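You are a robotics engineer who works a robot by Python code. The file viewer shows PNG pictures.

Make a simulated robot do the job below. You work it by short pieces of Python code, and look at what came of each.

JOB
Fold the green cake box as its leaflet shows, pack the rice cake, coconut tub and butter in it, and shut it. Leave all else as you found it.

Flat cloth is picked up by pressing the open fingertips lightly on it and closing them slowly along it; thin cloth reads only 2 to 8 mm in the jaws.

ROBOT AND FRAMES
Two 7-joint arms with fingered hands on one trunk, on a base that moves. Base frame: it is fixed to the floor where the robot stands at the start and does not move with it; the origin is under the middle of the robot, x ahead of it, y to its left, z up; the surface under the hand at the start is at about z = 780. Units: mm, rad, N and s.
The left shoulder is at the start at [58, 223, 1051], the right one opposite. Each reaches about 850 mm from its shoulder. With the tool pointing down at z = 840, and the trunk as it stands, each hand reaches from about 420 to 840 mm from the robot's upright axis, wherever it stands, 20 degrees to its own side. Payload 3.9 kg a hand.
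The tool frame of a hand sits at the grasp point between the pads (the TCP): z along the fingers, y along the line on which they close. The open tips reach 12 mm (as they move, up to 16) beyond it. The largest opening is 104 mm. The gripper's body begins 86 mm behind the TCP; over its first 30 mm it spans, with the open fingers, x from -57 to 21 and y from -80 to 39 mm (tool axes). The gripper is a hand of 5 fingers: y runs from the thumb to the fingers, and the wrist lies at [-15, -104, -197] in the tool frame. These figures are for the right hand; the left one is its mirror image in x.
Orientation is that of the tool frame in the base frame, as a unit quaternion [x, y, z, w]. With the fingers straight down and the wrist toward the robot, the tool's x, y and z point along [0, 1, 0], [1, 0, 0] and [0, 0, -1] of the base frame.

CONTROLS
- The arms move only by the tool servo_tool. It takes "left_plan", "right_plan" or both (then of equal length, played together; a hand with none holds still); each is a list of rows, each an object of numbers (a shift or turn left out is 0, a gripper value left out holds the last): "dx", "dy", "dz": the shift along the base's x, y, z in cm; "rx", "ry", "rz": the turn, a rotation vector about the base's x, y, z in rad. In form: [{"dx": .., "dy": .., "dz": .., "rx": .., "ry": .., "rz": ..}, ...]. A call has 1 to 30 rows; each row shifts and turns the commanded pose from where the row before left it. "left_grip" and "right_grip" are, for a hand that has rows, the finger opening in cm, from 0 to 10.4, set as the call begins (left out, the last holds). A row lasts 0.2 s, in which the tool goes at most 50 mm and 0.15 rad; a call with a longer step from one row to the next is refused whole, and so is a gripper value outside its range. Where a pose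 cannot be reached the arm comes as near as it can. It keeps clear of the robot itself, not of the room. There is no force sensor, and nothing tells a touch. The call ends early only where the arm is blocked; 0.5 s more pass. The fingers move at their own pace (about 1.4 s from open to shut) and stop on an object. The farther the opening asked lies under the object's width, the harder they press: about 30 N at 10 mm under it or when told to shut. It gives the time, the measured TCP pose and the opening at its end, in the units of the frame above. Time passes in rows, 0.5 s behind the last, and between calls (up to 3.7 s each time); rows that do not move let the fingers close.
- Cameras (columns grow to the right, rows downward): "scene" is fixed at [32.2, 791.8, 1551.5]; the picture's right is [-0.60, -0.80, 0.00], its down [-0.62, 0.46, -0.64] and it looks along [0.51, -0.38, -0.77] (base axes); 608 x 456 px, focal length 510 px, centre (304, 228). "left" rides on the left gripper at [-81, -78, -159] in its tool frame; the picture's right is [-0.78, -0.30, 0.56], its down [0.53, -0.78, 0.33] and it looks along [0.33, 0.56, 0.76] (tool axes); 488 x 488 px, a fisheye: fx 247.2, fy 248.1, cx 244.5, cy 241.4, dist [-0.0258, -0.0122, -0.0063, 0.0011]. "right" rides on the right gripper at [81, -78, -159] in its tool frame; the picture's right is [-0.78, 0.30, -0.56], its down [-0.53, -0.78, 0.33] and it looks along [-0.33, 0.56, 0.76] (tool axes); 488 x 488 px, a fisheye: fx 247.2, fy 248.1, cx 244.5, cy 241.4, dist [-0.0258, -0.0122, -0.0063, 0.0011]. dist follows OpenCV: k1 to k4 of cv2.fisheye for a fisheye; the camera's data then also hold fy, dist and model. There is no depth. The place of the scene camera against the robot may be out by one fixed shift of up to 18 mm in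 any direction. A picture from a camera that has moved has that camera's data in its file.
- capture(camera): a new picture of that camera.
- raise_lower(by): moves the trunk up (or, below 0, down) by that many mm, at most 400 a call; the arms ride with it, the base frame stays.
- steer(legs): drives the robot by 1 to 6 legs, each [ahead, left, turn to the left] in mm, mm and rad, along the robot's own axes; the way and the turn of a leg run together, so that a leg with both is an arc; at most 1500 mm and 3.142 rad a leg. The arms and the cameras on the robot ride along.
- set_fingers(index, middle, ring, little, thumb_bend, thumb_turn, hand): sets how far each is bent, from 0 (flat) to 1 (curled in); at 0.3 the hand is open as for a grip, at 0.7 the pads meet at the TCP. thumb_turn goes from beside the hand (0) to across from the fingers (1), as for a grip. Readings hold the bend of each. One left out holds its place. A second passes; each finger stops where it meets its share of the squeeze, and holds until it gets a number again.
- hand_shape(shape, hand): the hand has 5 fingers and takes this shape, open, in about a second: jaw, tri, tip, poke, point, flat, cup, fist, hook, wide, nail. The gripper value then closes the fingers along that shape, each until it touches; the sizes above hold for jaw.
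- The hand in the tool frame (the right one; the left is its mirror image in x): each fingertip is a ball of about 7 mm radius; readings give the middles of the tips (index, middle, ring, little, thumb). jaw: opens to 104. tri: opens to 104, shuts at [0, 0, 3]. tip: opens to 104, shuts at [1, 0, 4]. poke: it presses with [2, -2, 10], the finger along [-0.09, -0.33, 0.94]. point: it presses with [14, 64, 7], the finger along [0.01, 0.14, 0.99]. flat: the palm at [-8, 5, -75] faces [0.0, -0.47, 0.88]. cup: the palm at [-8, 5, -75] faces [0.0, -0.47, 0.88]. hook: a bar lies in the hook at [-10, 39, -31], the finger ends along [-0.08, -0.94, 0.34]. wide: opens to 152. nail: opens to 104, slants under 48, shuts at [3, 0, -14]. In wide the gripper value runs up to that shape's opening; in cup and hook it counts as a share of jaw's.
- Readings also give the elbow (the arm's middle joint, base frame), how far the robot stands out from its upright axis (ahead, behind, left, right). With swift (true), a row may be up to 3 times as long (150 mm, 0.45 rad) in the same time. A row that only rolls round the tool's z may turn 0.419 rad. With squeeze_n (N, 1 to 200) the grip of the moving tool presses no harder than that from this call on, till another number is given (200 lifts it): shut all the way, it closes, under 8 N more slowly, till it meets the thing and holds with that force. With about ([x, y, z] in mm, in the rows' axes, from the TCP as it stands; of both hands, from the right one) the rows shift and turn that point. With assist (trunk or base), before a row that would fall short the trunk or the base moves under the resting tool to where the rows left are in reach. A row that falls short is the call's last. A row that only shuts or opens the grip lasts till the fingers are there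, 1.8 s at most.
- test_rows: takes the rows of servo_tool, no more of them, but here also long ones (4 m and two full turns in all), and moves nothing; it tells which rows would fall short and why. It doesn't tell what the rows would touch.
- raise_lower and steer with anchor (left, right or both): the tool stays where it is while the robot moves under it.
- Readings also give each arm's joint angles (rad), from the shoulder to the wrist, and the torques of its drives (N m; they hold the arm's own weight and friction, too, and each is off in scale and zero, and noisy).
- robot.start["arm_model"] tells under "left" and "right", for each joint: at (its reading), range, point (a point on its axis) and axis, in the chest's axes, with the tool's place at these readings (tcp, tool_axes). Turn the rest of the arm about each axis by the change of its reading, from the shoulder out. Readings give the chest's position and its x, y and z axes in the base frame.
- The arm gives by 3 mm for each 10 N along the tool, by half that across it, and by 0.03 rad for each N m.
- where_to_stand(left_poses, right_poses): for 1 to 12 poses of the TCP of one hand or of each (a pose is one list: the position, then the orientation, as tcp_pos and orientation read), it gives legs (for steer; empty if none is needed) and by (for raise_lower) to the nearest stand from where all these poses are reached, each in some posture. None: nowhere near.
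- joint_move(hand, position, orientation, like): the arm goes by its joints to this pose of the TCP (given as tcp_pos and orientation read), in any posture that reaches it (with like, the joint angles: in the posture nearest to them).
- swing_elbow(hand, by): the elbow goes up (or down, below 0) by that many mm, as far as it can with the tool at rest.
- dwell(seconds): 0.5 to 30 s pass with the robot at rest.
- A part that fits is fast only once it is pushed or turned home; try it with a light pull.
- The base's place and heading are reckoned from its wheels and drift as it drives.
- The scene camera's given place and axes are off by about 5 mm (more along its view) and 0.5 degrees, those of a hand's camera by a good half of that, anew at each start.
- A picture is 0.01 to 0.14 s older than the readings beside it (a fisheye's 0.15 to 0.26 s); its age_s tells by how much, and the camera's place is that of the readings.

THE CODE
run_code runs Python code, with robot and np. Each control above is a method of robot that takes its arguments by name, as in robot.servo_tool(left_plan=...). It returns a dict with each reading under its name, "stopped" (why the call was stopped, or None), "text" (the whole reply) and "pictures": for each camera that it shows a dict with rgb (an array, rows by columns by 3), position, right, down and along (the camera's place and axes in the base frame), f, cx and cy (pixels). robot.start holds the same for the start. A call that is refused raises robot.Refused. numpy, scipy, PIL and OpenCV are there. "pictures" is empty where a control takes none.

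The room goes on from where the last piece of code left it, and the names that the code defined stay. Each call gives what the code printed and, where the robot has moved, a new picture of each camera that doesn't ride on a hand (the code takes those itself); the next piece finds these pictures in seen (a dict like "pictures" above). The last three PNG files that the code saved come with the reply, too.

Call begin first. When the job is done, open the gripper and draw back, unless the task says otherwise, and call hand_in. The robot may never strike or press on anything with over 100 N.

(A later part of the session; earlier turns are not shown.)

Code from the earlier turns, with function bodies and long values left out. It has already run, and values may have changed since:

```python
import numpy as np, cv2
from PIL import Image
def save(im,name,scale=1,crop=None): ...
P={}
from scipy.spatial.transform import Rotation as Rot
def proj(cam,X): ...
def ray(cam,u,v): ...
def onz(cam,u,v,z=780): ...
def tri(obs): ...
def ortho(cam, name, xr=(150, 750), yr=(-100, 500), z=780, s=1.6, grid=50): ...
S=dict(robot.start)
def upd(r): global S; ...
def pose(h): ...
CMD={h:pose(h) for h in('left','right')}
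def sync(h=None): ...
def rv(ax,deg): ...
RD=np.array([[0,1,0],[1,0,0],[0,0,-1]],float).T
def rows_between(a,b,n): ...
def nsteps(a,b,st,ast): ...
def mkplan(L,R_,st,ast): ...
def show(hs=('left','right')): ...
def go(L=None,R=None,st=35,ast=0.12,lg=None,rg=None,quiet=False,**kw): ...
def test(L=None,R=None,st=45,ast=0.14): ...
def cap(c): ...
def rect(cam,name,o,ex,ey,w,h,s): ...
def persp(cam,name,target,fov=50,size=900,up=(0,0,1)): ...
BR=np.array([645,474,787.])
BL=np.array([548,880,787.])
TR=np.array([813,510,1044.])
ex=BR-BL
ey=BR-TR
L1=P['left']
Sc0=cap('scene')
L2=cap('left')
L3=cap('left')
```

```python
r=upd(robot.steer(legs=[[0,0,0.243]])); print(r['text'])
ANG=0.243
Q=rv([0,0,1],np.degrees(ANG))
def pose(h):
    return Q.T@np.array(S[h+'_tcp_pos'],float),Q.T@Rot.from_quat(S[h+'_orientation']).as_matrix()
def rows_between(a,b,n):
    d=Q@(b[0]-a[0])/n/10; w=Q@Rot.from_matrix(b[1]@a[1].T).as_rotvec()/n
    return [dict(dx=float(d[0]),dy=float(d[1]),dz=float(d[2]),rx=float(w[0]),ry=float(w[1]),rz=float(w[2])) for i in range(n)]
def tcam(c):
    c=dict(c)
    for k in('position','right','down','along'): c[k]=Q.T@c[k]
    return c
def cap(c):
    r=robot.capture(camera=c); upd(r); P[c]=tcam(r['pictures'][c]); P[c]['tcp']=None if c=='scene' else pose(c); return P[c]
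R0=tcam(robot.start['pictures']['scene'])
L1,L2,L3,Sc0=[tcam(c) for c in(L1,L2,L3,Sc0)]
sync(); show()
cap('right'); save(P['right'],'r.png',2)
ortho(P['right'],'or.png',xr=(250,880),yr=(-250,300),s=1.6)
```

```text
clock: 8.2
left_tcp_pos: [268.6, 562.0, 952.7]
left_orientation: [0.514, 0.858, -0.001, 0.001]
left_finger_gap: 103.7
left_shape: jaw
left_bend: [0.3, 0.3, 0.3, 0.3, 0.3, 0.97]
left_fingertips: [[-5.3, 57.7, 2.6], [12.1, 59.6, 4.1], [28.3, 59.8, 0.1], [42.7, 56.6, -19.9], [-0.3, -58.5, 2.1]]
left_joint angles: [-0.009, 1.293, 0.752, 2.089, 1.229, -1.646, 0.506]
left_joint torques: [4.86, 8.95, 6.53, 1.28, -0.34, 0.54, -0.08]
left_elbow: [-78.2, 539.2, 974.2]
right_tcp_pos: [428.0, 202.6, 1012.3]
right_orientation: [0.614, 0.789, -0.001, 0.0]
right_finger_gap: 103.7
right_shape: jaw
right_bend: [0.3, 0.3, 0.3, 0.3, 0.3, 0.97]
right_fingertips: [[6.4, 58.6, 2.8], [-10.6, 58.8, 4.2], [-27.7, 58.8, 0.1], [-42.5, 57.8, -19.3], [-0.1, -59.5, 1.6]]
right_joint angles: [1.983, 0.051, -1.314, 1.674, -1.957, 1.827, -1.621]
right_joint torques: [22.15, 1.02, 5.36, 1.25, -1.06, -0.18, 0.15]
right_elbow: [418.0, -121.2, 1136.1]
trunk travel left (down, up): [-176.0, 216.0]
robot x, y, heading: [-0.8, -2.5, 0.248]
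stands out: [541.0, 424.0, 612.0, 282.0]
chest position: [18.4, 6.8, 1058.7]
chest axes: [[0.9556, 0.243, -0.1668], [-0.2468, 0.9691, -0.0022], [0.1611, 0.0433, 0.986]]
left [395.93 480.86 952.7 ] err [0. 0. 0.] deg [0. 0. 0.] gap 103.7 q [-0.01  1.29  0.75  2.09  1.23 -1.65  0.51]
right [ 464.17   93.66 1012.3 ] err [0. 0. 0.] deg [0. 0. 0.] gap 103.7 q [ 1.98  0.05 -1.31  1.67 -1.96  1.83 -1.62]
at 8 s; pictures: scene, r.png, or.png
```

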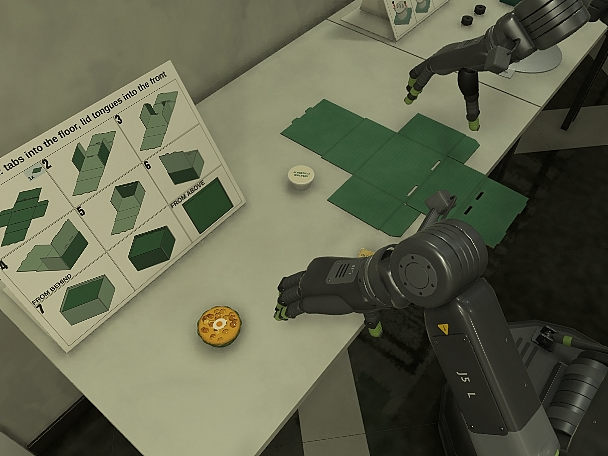

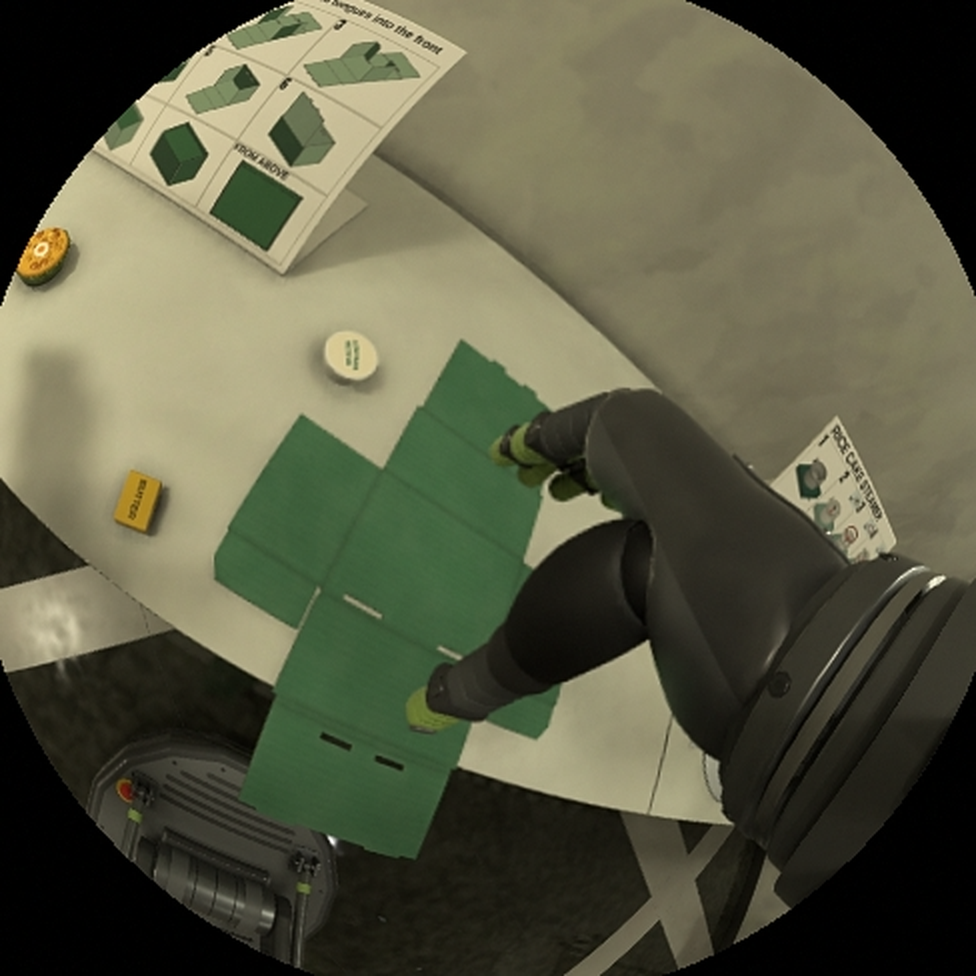

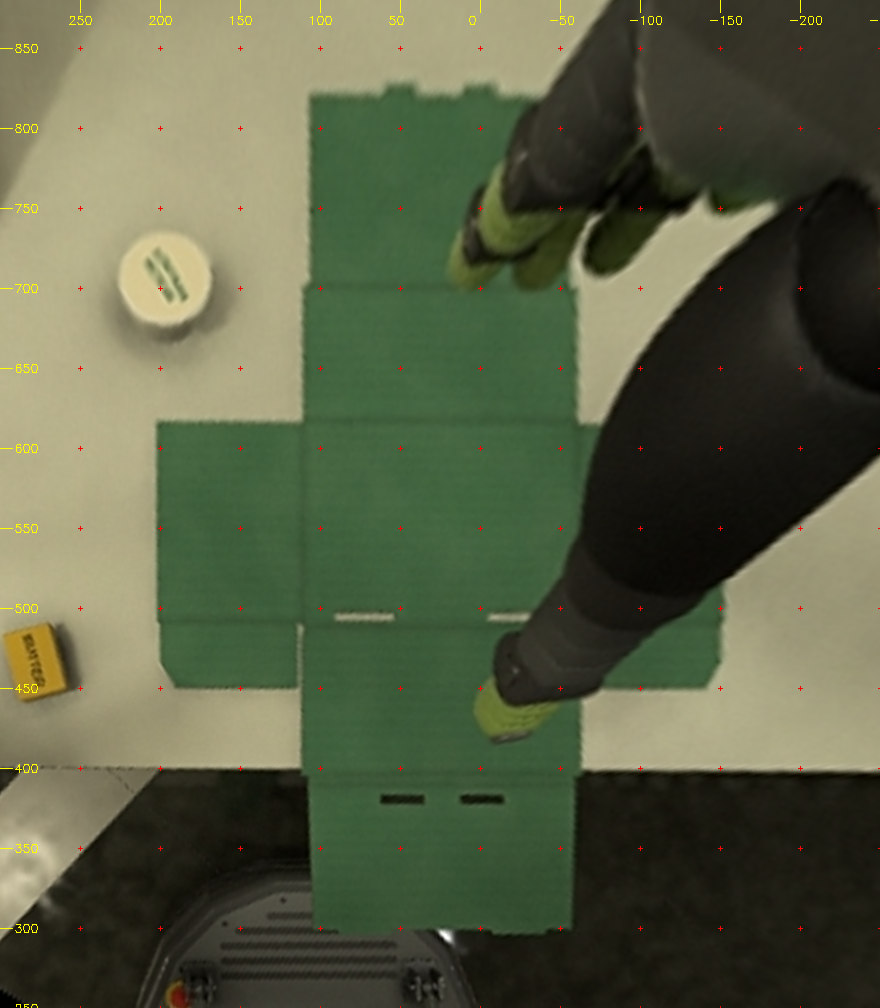

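```python
Ra=P['right']
go(R=[([440,-110,880],RD)])
Rb=cap('right'); save(Rb,'r.png',2)
ortho(Rb,'or.png',xr=(280,660),yr=(-180,230),s=2.6)
go(R=[([660,-130,860],RD)])
Rc=cap('right'); 
ortho(Rc,'or2.png',xr=(470,850),yr=(-180,260),s=2.5)
```

```text
right [ 437.76 -113.88  882.8 ] err [-2.24 -3.88  2.8 ] deg [-0.16  0.02 -0.12] gap 103.9 q [ 1.82  0.76 -1.57  2.31 -2.13  1.57 -1.58]
right [ 656.97 -130.62  860.7 ] err [-3.03 -0.62  0.7 ] deg [-0.16  0.02 -0.12] gap 103.9 q [ 1.74  0.54 -1.57  1.44 -2.1   1.2  -2.13]
at 13 s; pictures: scene, r.png, or.png, or2.png
```

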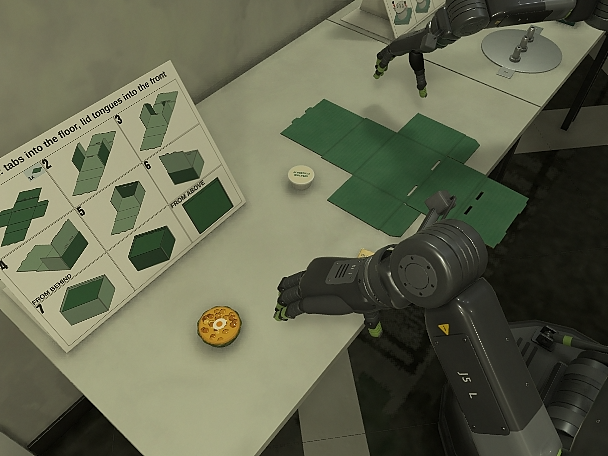

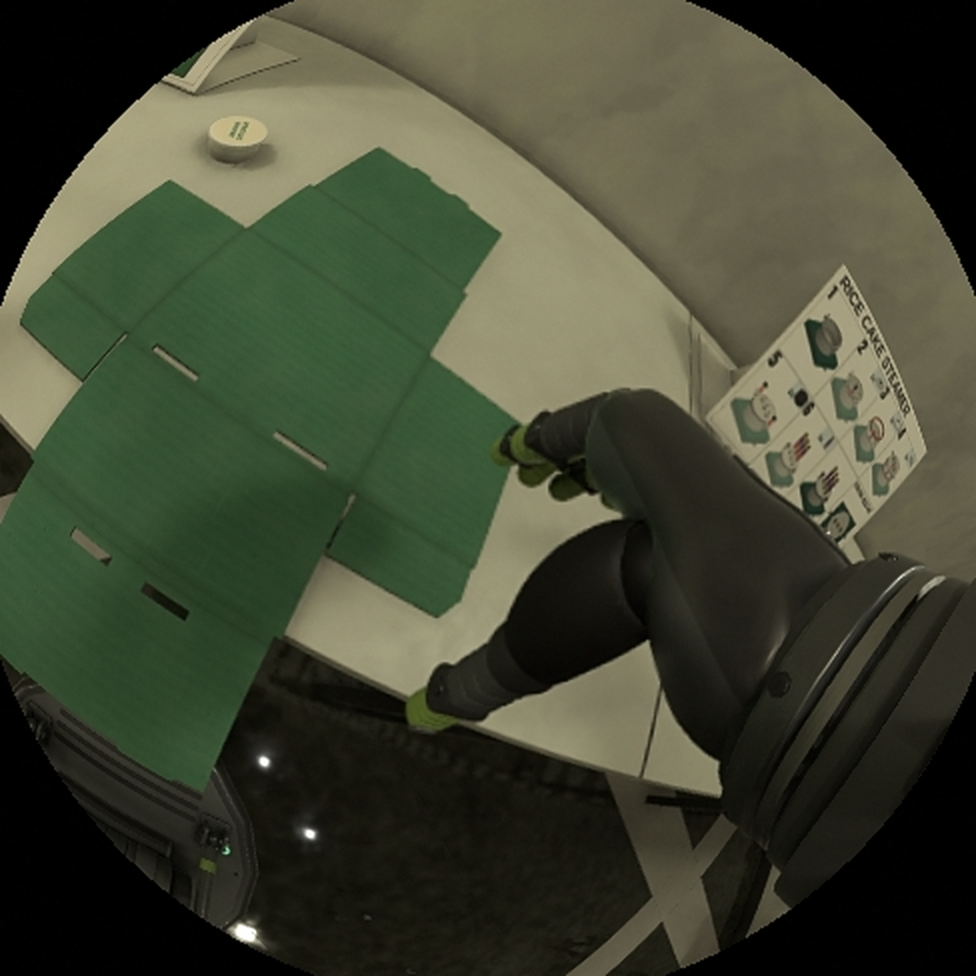

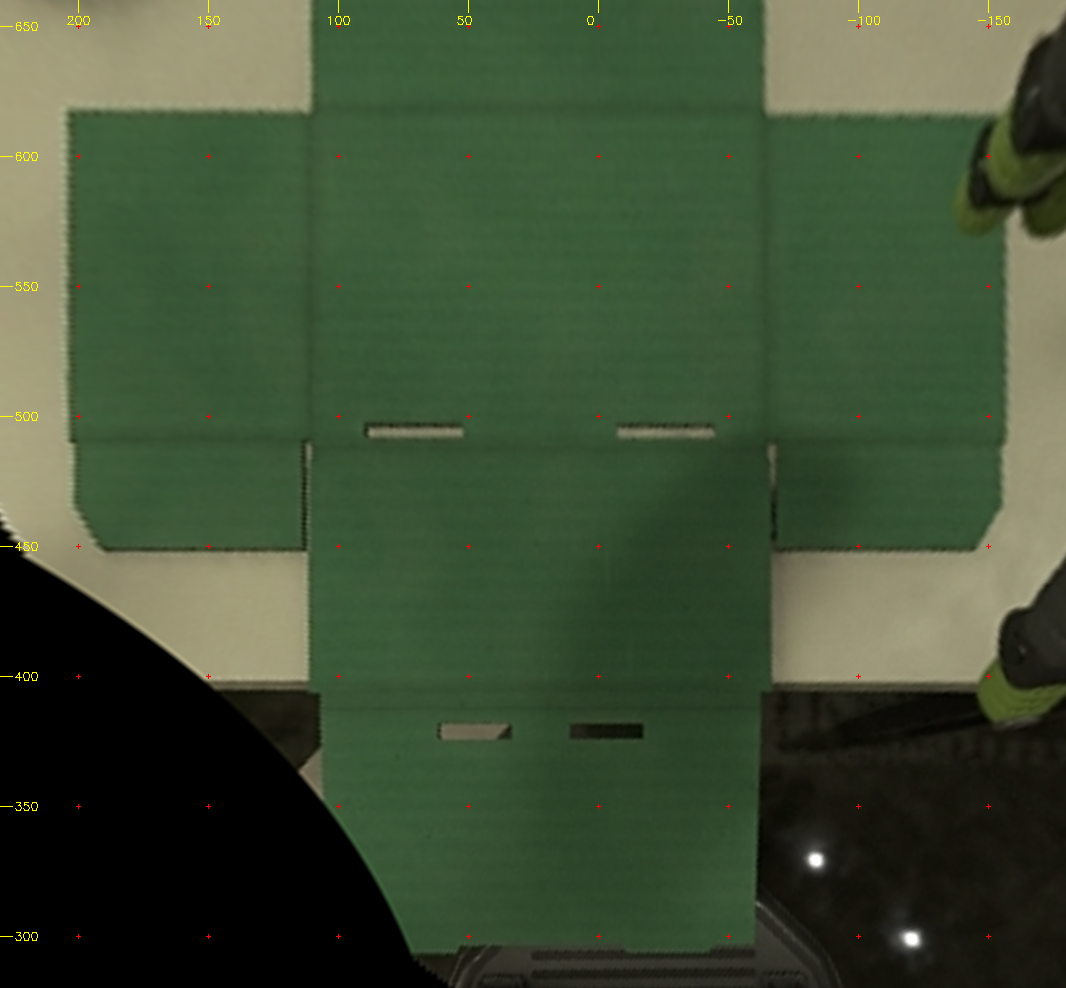

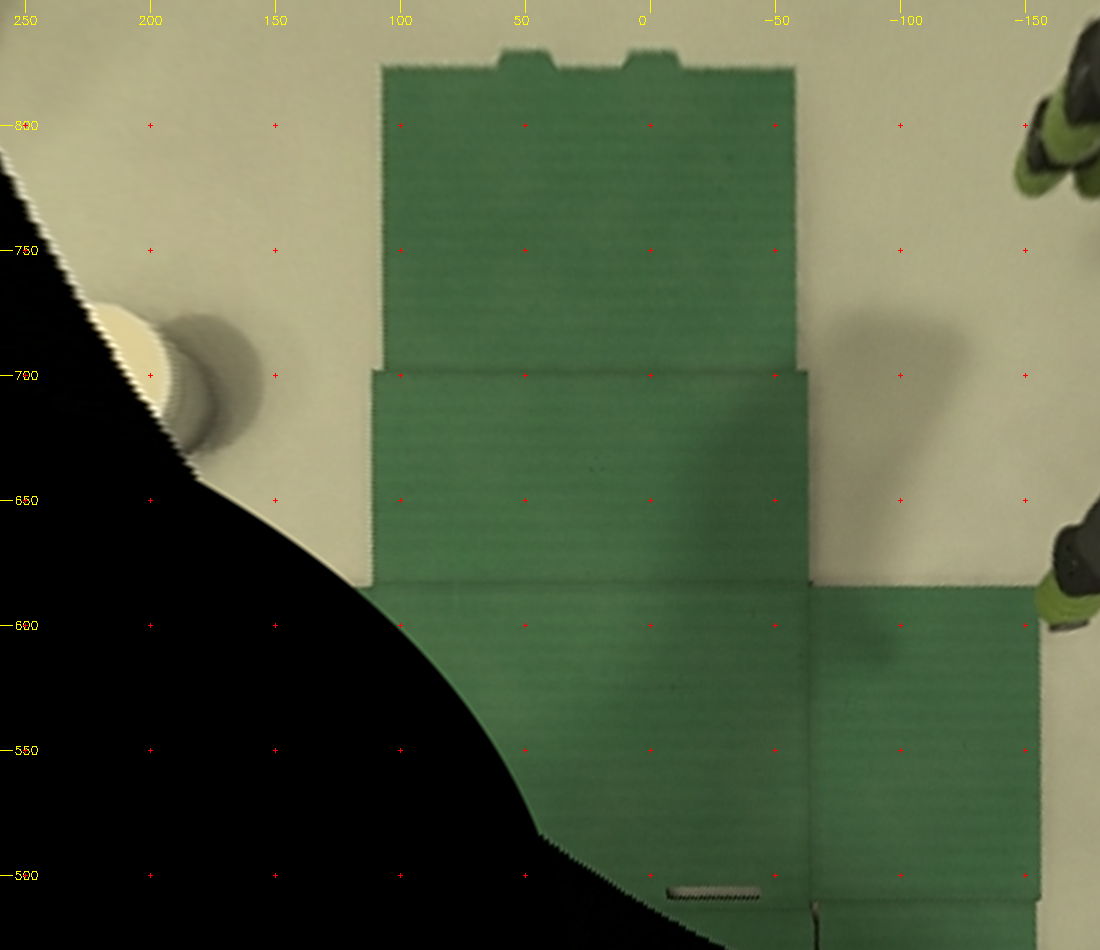

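```python
go(R=[([560,-120,930],RD)],L=[([470,330,950],rv([0,0,1],0)@RD)])
ims=[];ims2=[]
def shape(h,s):
    r=upd(robot.hand_shape(shape=s,hand=h)); return r
def fing(h,**k):
    r=upd(robot.set_fingers(hand=h,**k)); return r
def grip(h,mm,**kw):
    return upd(robot.servo_tool(**{h+'_plan':[dict(dx=0)],h+'_grip':mm/10},**kw))
def tips(h):
    p,R=pose(h); return np.array(S[h+'_fingertips'])@R.T+p
def snap(lbl):
    print(lbl,S['right_bend'],S['right_fingertips'],S['right_finger_gap'])
    a=cap('right')['rgb'][120:420,150:450].copy(); cv2.putText(a,lbl,(5,15),0,0.5,(255,255,0),1); ims.append(a)
for s in['point','poke','flat','hook']:
    shape('right',s); snap(s)
shape('right','nail'); grip('right',40); snap('nail40')
shape('right','jaw'); grip('right',40); snap('jaw40')
grip('right',0); snap('jaw0')
fing('right',index=0,middle=1,ring=1,little=1,thumb_bend=0.8,thumb_turn=0.6); snap('idx0')
fing('right',index=0,middle=0,ring=0,little=0,thumb_bend=0.0,thumb_turn=1); snap('all0')
save(np.vstack([np.hstack(ims[i:i+3]) for i in(0,3,6)]),'shapes.png',1.4)
```

```text
left [471.13 328.7  949.  ] err [ 1.13 -1.3  -1.  ] deg [0.   0.   0.14] gap 103.7 q [-0.24  1.97  0.52  2.12  1.44 -0.99  0.88]
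right [ 556.57 -122.93  930.1 ] err [-3.43 -2.93  0.1 ] deg [-0.16  0.02 -0.12] gap 103.9 q [ 1.87  0.68 -1.53  1.86 -2.03  1.43 -1.93]
point [0.28, 0.99, 0.98, 0.96, 0.98, 0.61] [[14.1, 63.5, -1.1], [-9.6, -7.7, -55.6], [-25.3, -9.8, -60.5], [-36.4, -10.2, -61.1], [17.9, 32.7, -27.7]] 0.1
poke [0.59, 0.9, 0.93, 0.93, 0.0, 0.08] [[0.3, 14.5, 5.7], [-8.5, -4.6, -41.5], [-25.2, -8.0, -52.4], [-39.3, -10.2, -56.8], [36.4, 38.1, -29.6]] 0.1
flat [0.04, 0.05, 0.07, 0.13, 0.34, 0.24] [[9.3, 91.4, -20.1], [-9.7, 100.1, -13.1], [-31.9, 90.1, -17.2], [-57.0, 67.3, -29.0], [44.6, 54.0, -46.4]] 96.2
hook [0.59, 0.51, 0.54, 0.61, 0.75, 0.16] [[8.2, 32.7, -16.6], [-10.2, 38.6, -10.2], [-28.3, 34.5, -13.9], [-48.2, 26.1, -28.0], [49.4, 49.2, -43.3]] 40.1
nail40 [0.66, 0.93, 0.95, 0.96, 0.41, 1.0] [[1.5, 25.6, -13.7], [-8.8, -4.5, -46.8], [-24.9, -6.7, -54.9], [-36.5, -7.8, -61.5], [0.8, -29.6, -15.6]] 40.9
jaw40 [0.55, 0.54, 0.54, 0.54, 0.54, 1.0] [[5.8, 26.5, 4.4], [-10.1, 26.3, 4.6], [-26.7, 28.3, 1.0], [-42.3, 30.2, -12.0], [-0.5, -27.9, 2.7]] 40.1
jaw0 [0.7, 0.72, 0.71, 0.71, 0.72, 1.0] [[6.0, 4.1, 4.5], [-10.5, 2.2, 1.9], [-26.9, 4.2, 0.8], [-42.0, 6.3, -12.4], [-0.8, -3.2, 1.0]] 0.0
idx0 [0.41, 0.86, 0.86, 0.84, 0.79, 0.82] [[6.4, 38.2, 7.7], [-9.3, -21.8, -26.4], [-21.5, -24.1, -31.4], [-33.4, -18.7, -34.3], [30.5, 9.2, -6.5]] 25.2
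all0 [0.26, 0.5, 0.55, 0.56, 0.0, 0.99] [[8.7, 64.1, 0.7], [-10.5, 29.9, 8.0], [-27.7, 25.5, 1.9], [-40.2, 27.9, -11.4], [3.2, -78.0, -8.4]] 127.5
at 30 s; pictures: scene, shapes.png
```

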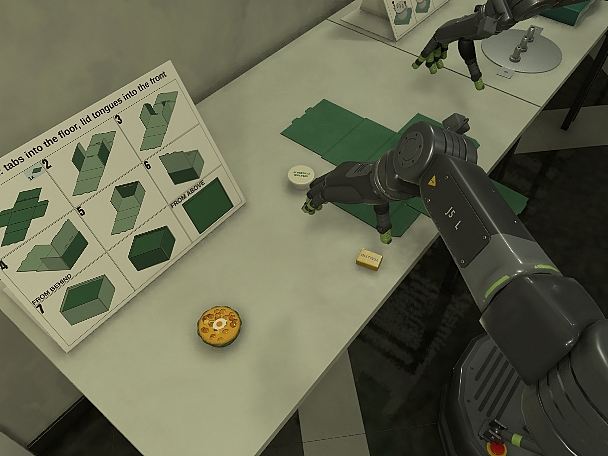

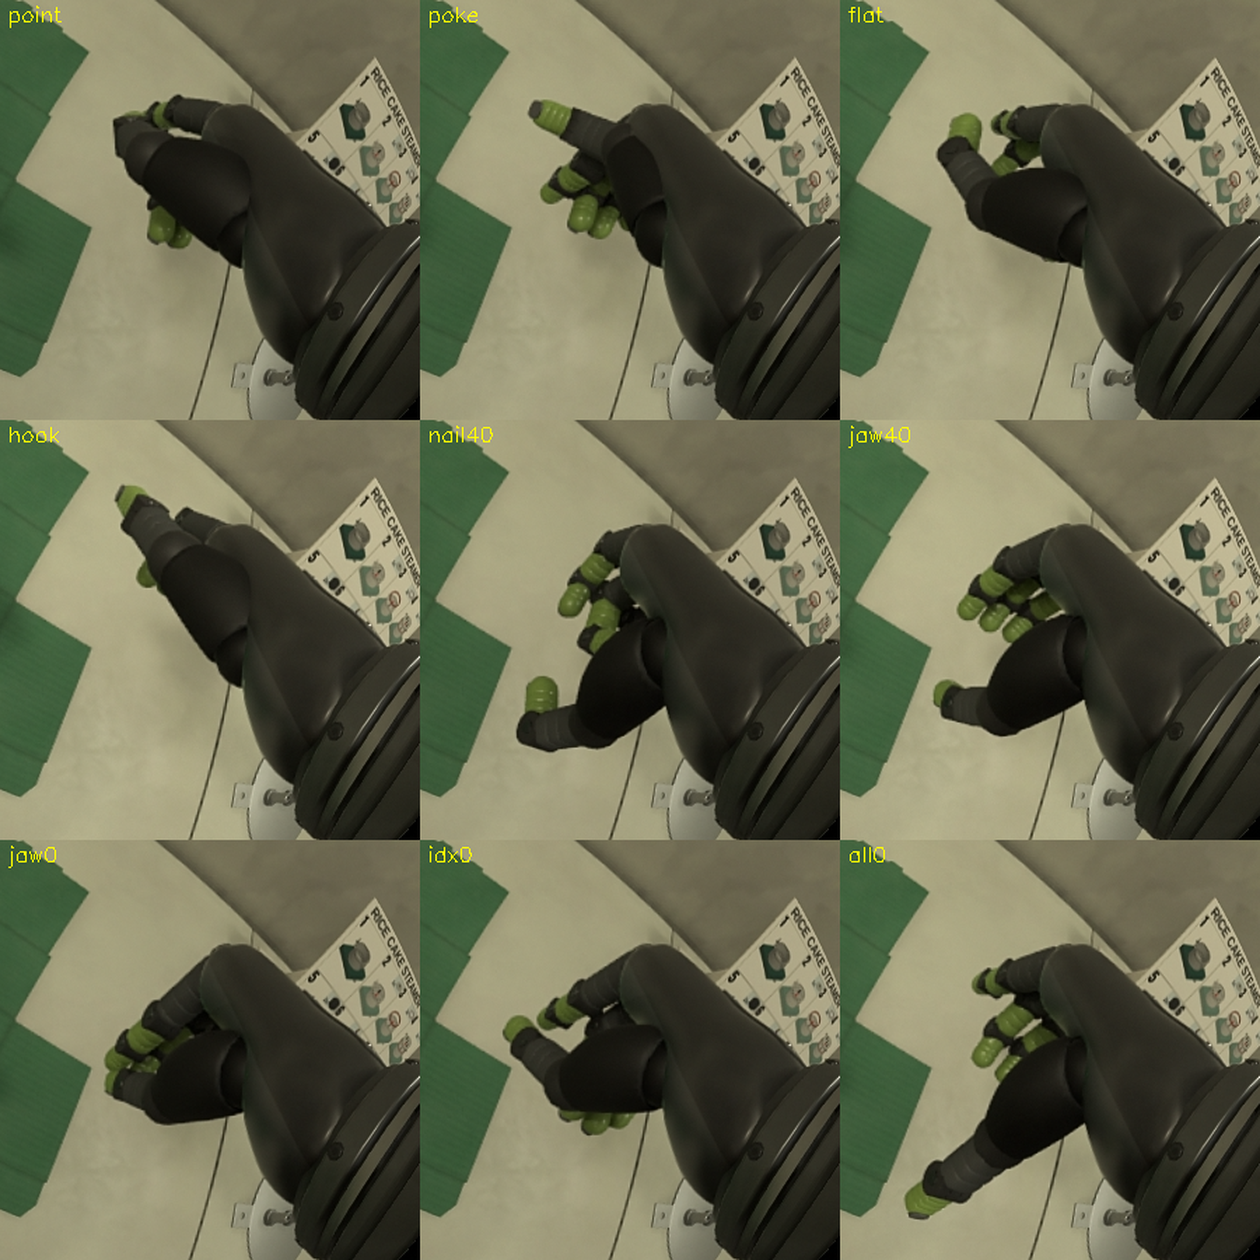

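```python
shape('right','jaw'); grip('right',60)
Rv=rv([0,0,1],15)@rv([1,0,0],60)@RD
print(Rv)
test(R=[([600,20,900],Rv)],L=[([560,240,900],RD)])
```

```text
[[-0.13  0.97 -0.22]
 [ 0.48  0.26  0.84]
 [ 0.87  0.   -0.5 ]]
every row is in reach
left fingertips at the last pose, as now bent (base frame): [[543.0, 376.0, 896.0], [540.0, 393.0, 895.0], [537.0, 410.0, 899.0], [530.0, 424.0, 918.0], [428.0, 354.0, 897.0]]
right fingertips at the last pose, as now bent (base frame): [[606.0, 185.0, 905.0], [610.0, 178.0, 890.0], [616.0, 168.0, 878.0], [626.0, 153.0, 872.0], [543.0, 146.0, 900.0]]
at 33 s; pictures: scene
```

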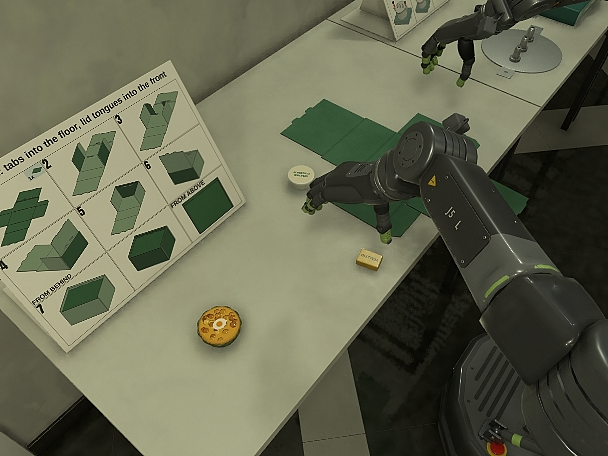

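```python
go(R=[([540,40,890],Rv)],L=[([600,200,900],RD)])
def dwell(s): return upd(robot.dwell(seconds=s))
HV={}
def side(lbl):
    dwell(1.5); c=cap('right'); p,R=pose('left'); HV[lbl]=(c,p,R,np.array(S['left_fingertips']))
    print(lbl,S['left_bend'],S['left_fingertips'],S['left_finger_gap'])
    s=1.7
    im=rect(c,None,p+R@np.array([-5,-130,-200]),R[:,1],R[:,2],250,230,s).copy()
    for y in range(-120,121,20):
        for z in range(-200,21,20):
            cv2.drawMarker(im,(int((y+130)*s),int((z+200)*s)),(255,255,0) if (y==0 or z==0 or z==-100) else (255,0,0),cv2.MARKER_CROSS,3,1)
    for t in S['left_fingertips']: cv2.circle(im,(int((t[1]+130)*s),int((t[2]+200)*s)),int(7*s),(0,255,255),1)
    cv2.putText(im,lbl,(5,15),0,0.5,(255,255,0),1); return im
ims=[side('jaw104')]
grip('left',50); ims.append(side('jaw50'))
grip('left',0); ims.append(side('jaw0'))
for s_ in['point','poke','flat']:
    shape('left',s_); ims.append(side(s_))
shape('left','nail'); grip('left',40); ims.append(side('nail40'))
fing('left',index=0,middle=1,ring=1,little=1,thumb_bend=0.3,thumb_turn=1); dwell(1); ims.append(side('idx0'))
fing('left',index=0,middle=0,ring=0,little=0,thumb_bend=0,thumb_turn=1); dwell(2); ims.append(side('all0'))
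save(np.vstack([np.hstack(ims[i:i+3]) for i in(0,3,6)]),'shapes.png',1)
save(P['right'],'r.png',2)
```

```text
left [600.27 200.87 900.4 ] err [0.27 0.87 0.4 ] deg [ 0.07 -0.09  0.14] gap 103.7 q [-0.79  2.49  0.84  1.73  1.39 -0.84  1.16]
right [540.28  35.75 893.5 ] err [ 0.28 -4.25  3.5 ] deg [-0.12  0.08  0.26] gap 60.7 q [ 1.36  0.67 -1.28  1.75 -1.68  0.52 -2.1 ]
jaw104 [0.3, 0.3, 0.3, 0.3, 0.3, 0.97] [[-5.3, 57.7, 2.6], [12.1, 59.6, 4.1], [28.3, 59.8, 0.1], [42.7, 56.6, -19.9], [-0.3, -58.5, 2.1]] 103.7
jaw50 [0.51, 0.51, 0.51, 0.5, 0.51, 1.0] [[-6.1, 32.2, 3.8], [11.2, 31.9, 4.2], [27.4, 33.2, 0.1], [42.8, 35.2, -12.7], [0.3, -33.2, 3.4]] 50.0
jaw0 [0.72, 0.72, 0.71, 0.71, 0.78, 1.0] [[-6.7, -1.0, 1.9], [12.0, 1.0, 2.3], [27.1, 4.3, 0.2], [42.3, 4.7, -12.3], [0.9, 10.6, -3.6]] 0.0
point [0.28, 1.0, 1.0, 1.0, 0.98, 0.87] [[-13.4, 63.9, -0.4], [10.1, -7.5, -56.6], [25.5, -10.5, -63.1], [37.7, -11.1, -66.9], [-18.7, 30.3, -27.8]] 0.0
poke [0.71, 0.93, 0.95, 0.96, 1.0, 1.0] [[-2.1, -1.3, 3.2], [8.4, -4.1, -46.6], [24.6, -7.1, -55.2], [36.6, -7.9, -62.0], [-6.4, -3.2, -40.8]] 0.0
flat [0.01, 0.0, 0.0, 0.01, 0.7, 0.0] [[-12.2, 92.6, -21.2], [11.4, 106.2, -19.5], [33.2, 96.6, -23.4], [54.9, 74.5, -36.4], [-41.3, 55.7, -47.2]] 0.0
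nail40 [0.64, 0.93, 0.95, 0.96, 0.43, 1.0] [[-1.4, 27.0, -14.6], [9.2, -4.1, -46.7], [25.1, -6.1, -55.7], [36.0, -8.0, -61.8], [-1.2, -28.2, -14.9]] 41.7
idx0 [0.01, 1.0, 1.0, 1.0, 0.34, 0.97] [[-11.0, 96.6, -24.0], [9.1, -7.6, -56.7], [25.1, -9.2, -63.9], [36.5, -8.9, -66.5], [0.1, -59.1, 1.3]] 142.9
all0 [0.01, 0.01, 0.0, 0.0, 0.08, 0.94] [[-11.0, 96.6, -24.0], [11.6, 104.5, -18.6], [32.4, 97.9, -23.9], [53.0, 76.2, -37.3], [-2.3, -75.9, -5.3]] 157.9
at 66 s; pictures: scene, shapes.png, r.png
```

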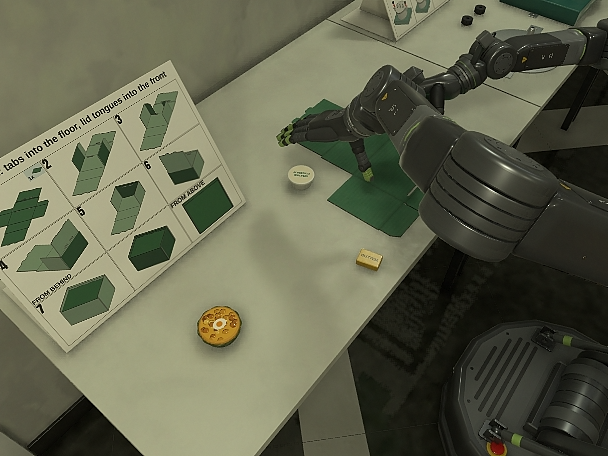

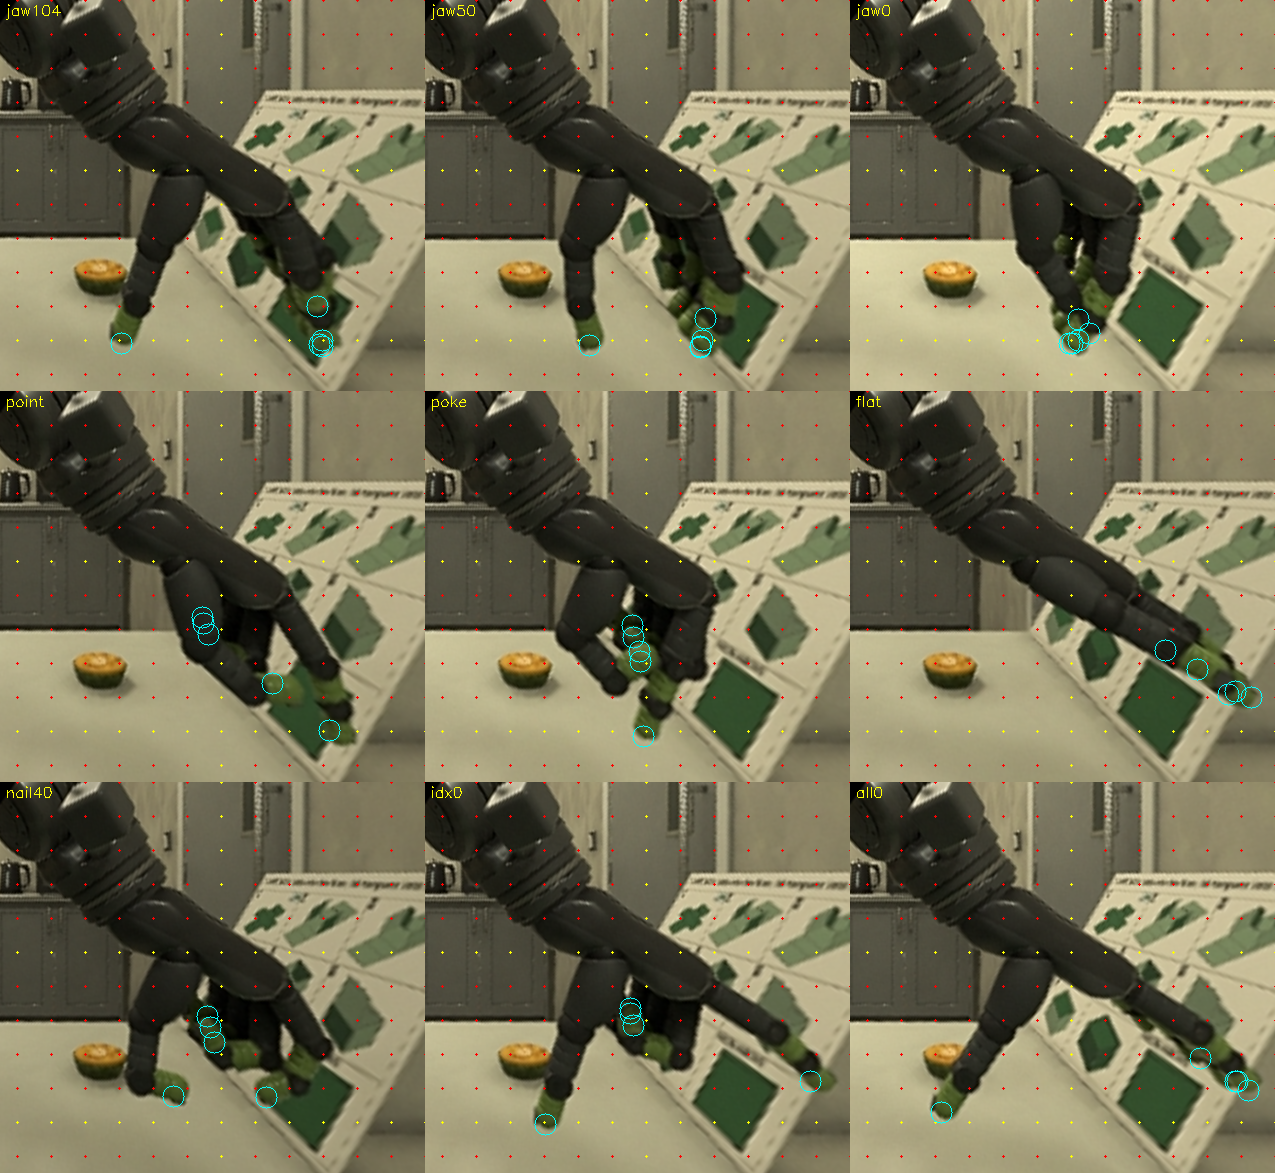

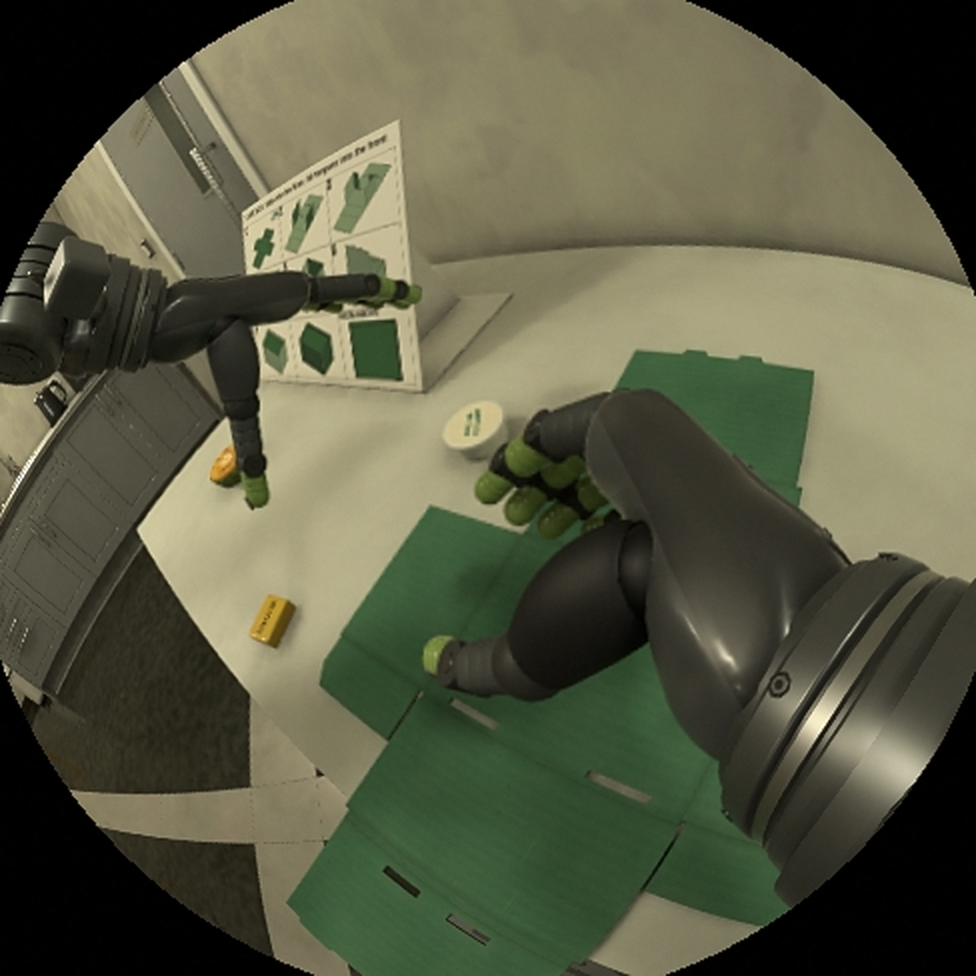

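```python
shape('left','jaw'); grip('left',70)
go(R=[([560,-130,930],RD)],L=[([560,200,930],RD)])
r=upd(robot.steer(legs=[[-160,22,-0.004]])); sync(); show(); print(S['robot x, y, heading'])
r=upd(robot.raise_lower(by=60)); sync(); show(); print(S['chest position'],S['chest axes'],S['trunk travel left (down, up)'])
```

```text
left [560.42 201.37 928.4 ] err [ 0.42  1.37 -1.6 ] deg [ 0.07 -0.09  0.14] gap 70.3 q [-0.72  2.4   0.92  1.88  1.38 -0.96  1.19]
right [ 558.02 -132.87  933.1 ] err [-1.98 -2.87  3.1 ] deg [0.09 0.07 0.14] gap 60.7 q [ 1.89  0.7  -1.51  1.87 -2.01  1.44 -1.96]
left [403.19 219.23 928.8 ] err [0. 0. 0.] deg [0. 0. 0.] gap 70.3 q [-0.72  2.39  0.92  1.89  1.38 -0.96  1.19]
right [ 398.59 -114.78  934.6 ] err [0. 0. 0.] deg [0. 0. 0.] gap 60.7 q [ 1.89  0.7  -1.51  1.87 -2.01  1.44 -1.96]
[-159.1, -20.0, 0.248]
left [404.41 217.89 988.3 ] err [0. 0. 0.] deg [0. 0. 0.] gap 70.3 q [-0.68  2.56  0.66  1.79  1.52 -0.74  1.17]
right [ 398.55 -115.8   992.4 ] err [0. 0. 0.] deg [0. 0. 0.] gap 60.7 q [ 1.72  0.67 -1.42  1.78 -2.06  1.46 -2.04]
[-159.5, -18.5, 1119.8] [[0.9668, 0.2387, -0.0915], [-0.2397, 0.9708, -0.0001], [0.0888, 0.022, 0.9958]] [-235.0, 156.0]
at 74 s; pictures: scene
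```

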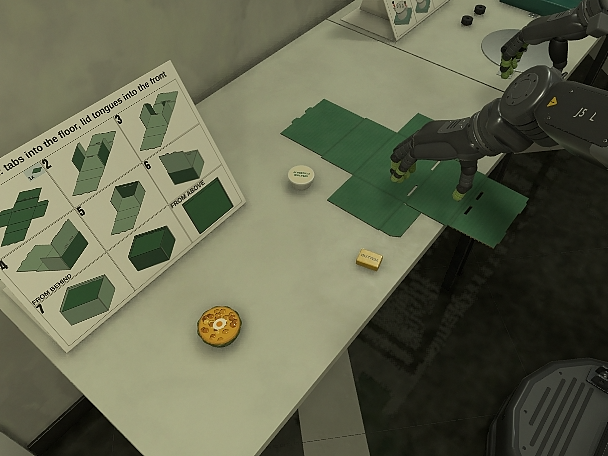

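```python
from scipy.optimize import least_squares
AM=robot.start['arm_model']
def chest():
    return Q.T@np.array(S['chest position']),Q.T@np.array(S['chest axes']).T
def fk(h,q,ch=None):
    m=AM[h]; T=np.eye(3);t=np.zeros(3);pts=[]
    for i in range(7):
        a=np.array(m['axis'][i]);a=a/np.linalg.norm(a);p=np.array(m['point'][i])
        pts.append(T@p+t)
        Ri=Rot.from_rotvec(a*(q[i]-m['at'][i])).as_matrix(); t=t+T@(p-Ri@p); T=T@Ri
    cp,cR=ch or chest()
    return cp+cR@(T@np.array(m['tcp'])+t), cR@T@np.array(m['tool_axes']).T, np.array(pts)@cR.T+cp
for h in('left','right'):
    p,R,pts=fk(h,S[h+'_joint angles']); print(p-pose(h)[0],np.degrees(Rot.from_matrix(R@pose(h)[1].T).as_rotvec())); print(pts, Q.T@S[h+'_elbow'])
LIM=np.array(AM['left']['range'])
def ik(h,p,R,q0,w=0.5):
    def f(q):
        a,b,_=fk(h,q); return np.r_[a-p,300*Rot.from_matrix(b@R.T).as_rotvec(),w*(q-q0)]
    s=least_squares(f,np.clip(q0,LIM[:,0]+.01,LIM[:,1]-.01),bounds=(LIM[:,0],LIM[:,1])); return s.x,np.linalg.norm(s.fun[:6])
for q0 in([1.2,0.8,-1.0,1.7,1.0,-1.3,1.0],[0.6,0.6,-0.4,1.7,1.0,-1.3,0.5],[1.7,0.67,-1.4,1.8,-2.06,1.46,-2.04]):
    q0=np.array(q0)
    for p,R in[([450,-20,790],RD),([450,-20,790],rv([0,0,1],70)@RD),([290,-140,770],rv([0,1,0],-55)@RD),([450,-60,850],rv([0,0,1],45)@rv([0,1,0],-30)@RD)]:
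        q,e=ik('right',np.array(p),R,q0); print(q,round(e,1),fk('right',q)[2][3])
    print()
```

```text
[-1.04 -2.33  1.85] [ 0.04 -0.1   0.14]
[[-120.11  171.48 1117.1 ]
 [-120.15  240.97 1117.24]
 [ -62.92  294.75 1176.32]
 [  86.55  410.   1307.99]
 [ 164.77  358.41 1276.49]
 [ 299.15  230.85 1187.48]
 [ 332.24  230.73 1143.59]] [  83.49  412.43 1306.3 ]
[ 0.52 -2.72  1.24] [ 0.18 -0.11 -0.18]
[[-120.36 -135.61 1116.43]
 [-120.45 -205.1  1116.25]
 [ -43.44 -265.97 1120.93]
 [ 148.35 -392.44 1135.7 ]
 [ 207.53 -315.71 1154.68]
 [ 295.53 -133.49 1191.46]
 [ 328.4  -133.6  1147.32]] [ 147.33 -384.86 1135.2 ]
[ 1.21  0.29 -1.29  1.38  0.56 -1.28  1.08] 0.0 [ 169.25 -281.58  982.28]
[ 1.17  0.27 -1.    1.02  1.35 -1.14 -0.71] 0.0 [ 166.91 -276.13  974.48]
[ 0.71  0.81 -1.68  2.   -1.07 -1.45  1.94] 0.0 [  17.86 -428.05  919.09]
[ 1.13  0.73 -1.25  1.59  1.13 -0.36  0.05] 0.0 [ 103.88 -408.53  989.7 ]

[ 0.94  0.14 -0.83  1.38  0.25 -1.41  0.77] 0.0 [ 133.17 -237.24  910.43]
[ 1.05  0.17 -0.68  1.02  1.09 -1.3  -0.77] 0.0 [ 155.23 -247.1   943.17]
[ 0.23  0.74 -1.08  2.   -1.24 -1.1   1.78] 0.0 [ -76.46 -412.38  865.67]
[ 0.72  0.46 -0.55  1.59  1.04 -0.77 -0.35] 0.0 [  69.06 -339.83  884.64]

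[ 1.4   0.32 -1.58  1.37 -2.41  1.17 -1.9 ] 0.0 [ 185.9  -288.49 1033.04]
[ 1.86  0.3  -2.37  1.47 -1.57  0.18 -3.  ] 77.7 [ 193.69 -287.63 1163.57]
[-0.28  0.31 -0.08  1.99 -2.86  0.   -3.  ] 90.3 [-214.4  -301.97  817.14]
[ 1.44  0.75 -1.71  1.59 -2.35  0.14 -2.51] 0.0 [ 126.07 -413.48 1056.83]
at 74 s; pictures: none, as the robot has not moved
```

```python
def jm(h,p,R,like=None):
    a=dict(hand=h,position=[float(x) for x in Q@np.array(p,float)],orientation=[float(x) for x in Rot.from_matrix(Q@R).as_quat()])
    if like is not None: a['like']=[float(x) for x in like]
    try:
        r=upd(robot.joint_move(**a)); CMD[h]=(np.array(p,float),R); show([h]); return r
    except robot.Refused as e: print('refused',e)
go(R=[([330,-260,1020],RD)],L=[([330,300,1020],RD)])
qh,_=ik('right',np.array([330,-260,1020.]),RD,np.array([1.2,0.6,-1.2,1.6,0.9,-1.3,1.0])); print(qh)
jm('right',[330,-260,1020],RD,qh)
jm('left',[330,300,1020],RD,qh)
print(Q.T@S['left_elbow'],Q.T@S['right_elbow'])
```

```text
left [ 328.99  299.75 1019.8 ] err [-1.01 -0.25 -0.2 ] deg [-0.2 -0.3  0.3] gap 70.3 q [-0.5   2.15  0.68  2.04  1.46 -0.95  1.01]
right [ 330.97 -258.74 1018.9 ] err [ 0.97  1.26 -1.1 ] deg [ 0.01 -0.57 -0.37] gap 60.7 q [ 1.73  1.14 -1.33  2.03 -1.92  1.42 -2.25]
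[ 1.45  1.08 -0.97  2.02  1.16 -1.57  0.82]
right [ 329.46 -258.57 1019.9 ] err [-0.54  1.43 -0.1 ] deg [ 0.34  0.12 -0.02] gap 60.7 q [ 1.44  1.08 -0.95  2.02  1.17 -1.57  0.82]
left [ 329.47  300.04 1019.6 ] err [-0.53  0.04 -0.4 ] deg [-0.09 -0.07  0.14] gap 70.3 q [ 1.41  1.07 -0.92  2.02  1.15 -1.59  0.82]
[  45.77  522.95 1088.7 ] [  46.45 -480.08 1088.  ]
at 85 s; pictures: scene
```

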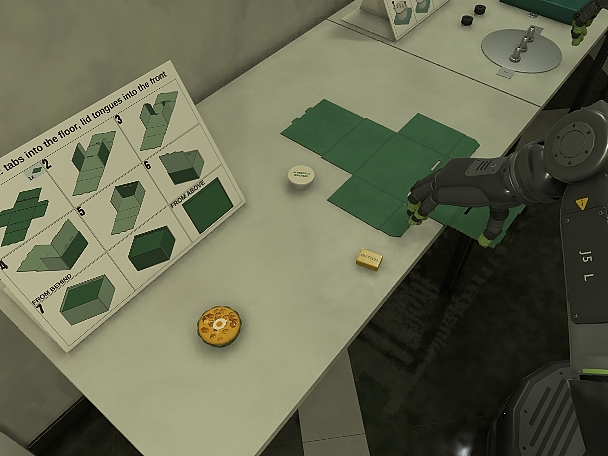

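```python
Mx=np.diag([1,-1,1.]);Mt=np.diag([-1,1,1.])
def mir(p,R,y0=23): return np.array([p[0],2*y0-p[1],p[2]]),Mx@R@Mt
Zr=lambda a: rv([0,0,1],a); Yr=lambda a: rv([0,1,0],a); Xr=lambda a: rv([1,0,0],a)
cal=[([470,-140,900],RD),([560,-120,860],Zr(35)@RD),([530,-70,860],Zr(65)@RD),([430,-140,850],Yr(-25)@RD),([520,-120,870],Xr(35)@RD),([550,-130,960],Zr(-20)@RD)]
CAL=[]
for p,R in cal:
    go(R=[(p,R)]); dwell(0.5); CAL.append(('right',cap('right')))
go(R=[([400,-240,960],RD)])
for p,R in cal:
    go(L=[mir(p,R)]); dwell(0.5); CAL.append(('left',cap('left')))
go(L=[([330,300,1000],RD)])
Sc1=cap('scene')
save(np.vstack([np.hstack([c['rgb'] for h,c in CAL[i:i+4]]) for i in(0,4,8)]),'cal.png',0.7)
```

```text
right [ 470.7  -138.94  898.8 ] err [ 0.7   1.06 -1.2 ] deg [0.25 0.05 0.05] gap 60.7 q [ 1.33  0.56 -1.12  1.49  0.79 -1.36  0.83]
right [ 560.5  -119.99  861.8 ] err [0.5  0.01 1.8 ] deg [-0.19  0.13 -0.14] gap 60.7 q [ 1.41  0.27 -1.06  0.69  1.26 -1.03 -0.33]
right [532.38 -67.58 860.  ] err [2.38 2.42 0.  ] deg [0.04 0.11 0.06] gap 60.7 q [ 1.46  0.1  -0.94  0.39  1.47 -1.22 -1.01]
right [ 430.83 -140.18  851.3 ] err [ 0.83 -0.18  1.3 ] deg [ 0.21 -0.11 -0.31] gap 60.7 q [ 0.8   0.64 -0.89  1.91  0.07 -1.18  1.02]
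right [ 519.07 -120.85  870.3 ] err [-0.93 -0.85  0.3 ] deg [-0.07  0.18 -0.15] gap 60.7 q [ 1.08  0.49 -0.73  1.18  1.11 -0.98  0.55]
right [ 551.37 -130.61  959.7 ] err [ 1.37 -0.61 -0.3 ] deg [-0.2  -0.11  0.08] gap 60.7 q [ 1.5   0.24 -1.05  0.96  0.63 -1.48  0.91]
right [ 399.56 -238.03  959.7 ] err [-0.44  1.97 -0.3 ] deg [-0.16  0.02  0.21] gap 60.7 q [ 1.25  0.87 -0.88  1.81  0.94 -1.51  0.72]
left [470.08 184.82 899.  ] err [ 0.08 -1.18 -1.  ] deg [-0.07  0.09  0.14] gap 70.3 q [ 1.34  0.57 -1.13  1.5   0.8  -1.36  0.83]
left [562.43 166.67 860.8 ] err [2.43 0.67 0.8 ] deg [-0.08  0.21  0.14] gap 70.3 q [ 1.41  0.28 -1.04  0.68  1.26 -1.03 -0.34]
left [531.49 114.58 861.3 ] err [ 1.49 -1.42  1.3 ] deg [-0.1  -0.13 -0.02] gap 70.3 q [ 1.44  0.14 -0.94  0.46  1.46 -1.23 -0.98]
left [429.33 186.68 848.7 ] err [-0.67  0.68 -1.3 ] deg [-0.01  0.06  0.06] gap 70.3 q [ 0.8   0.66 -0.9   1.91  0.08 -1.17  1.02]
left [520.23 163.53 871.  ] err [ 0.23 -2.47  1.  ] deg [-0.05  0.14 -0.26] gap 70.3 q [ 1.07  0.48 -0.72  1.18  1.12 -0.98  0.53]
left [548.8 175.3 961.3] err [-1.2 -0.7  1.3] deg [ 0.15  0.17 -0.13] gap 70.3 q [ 1.5   0.25 -1.03  0.99  0.62 -1.49  0.91]
left [ 329.02  296.96 1000.  ] err [-0.98 -3.04  0.  ] deg [-0.14  0.18  0.05] gap 70.3 q [ 1.25  1.03 -0.77  2.05  1.07 -1.64  0.8 ]
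at 122 s; pictures: scene, cal.png
```

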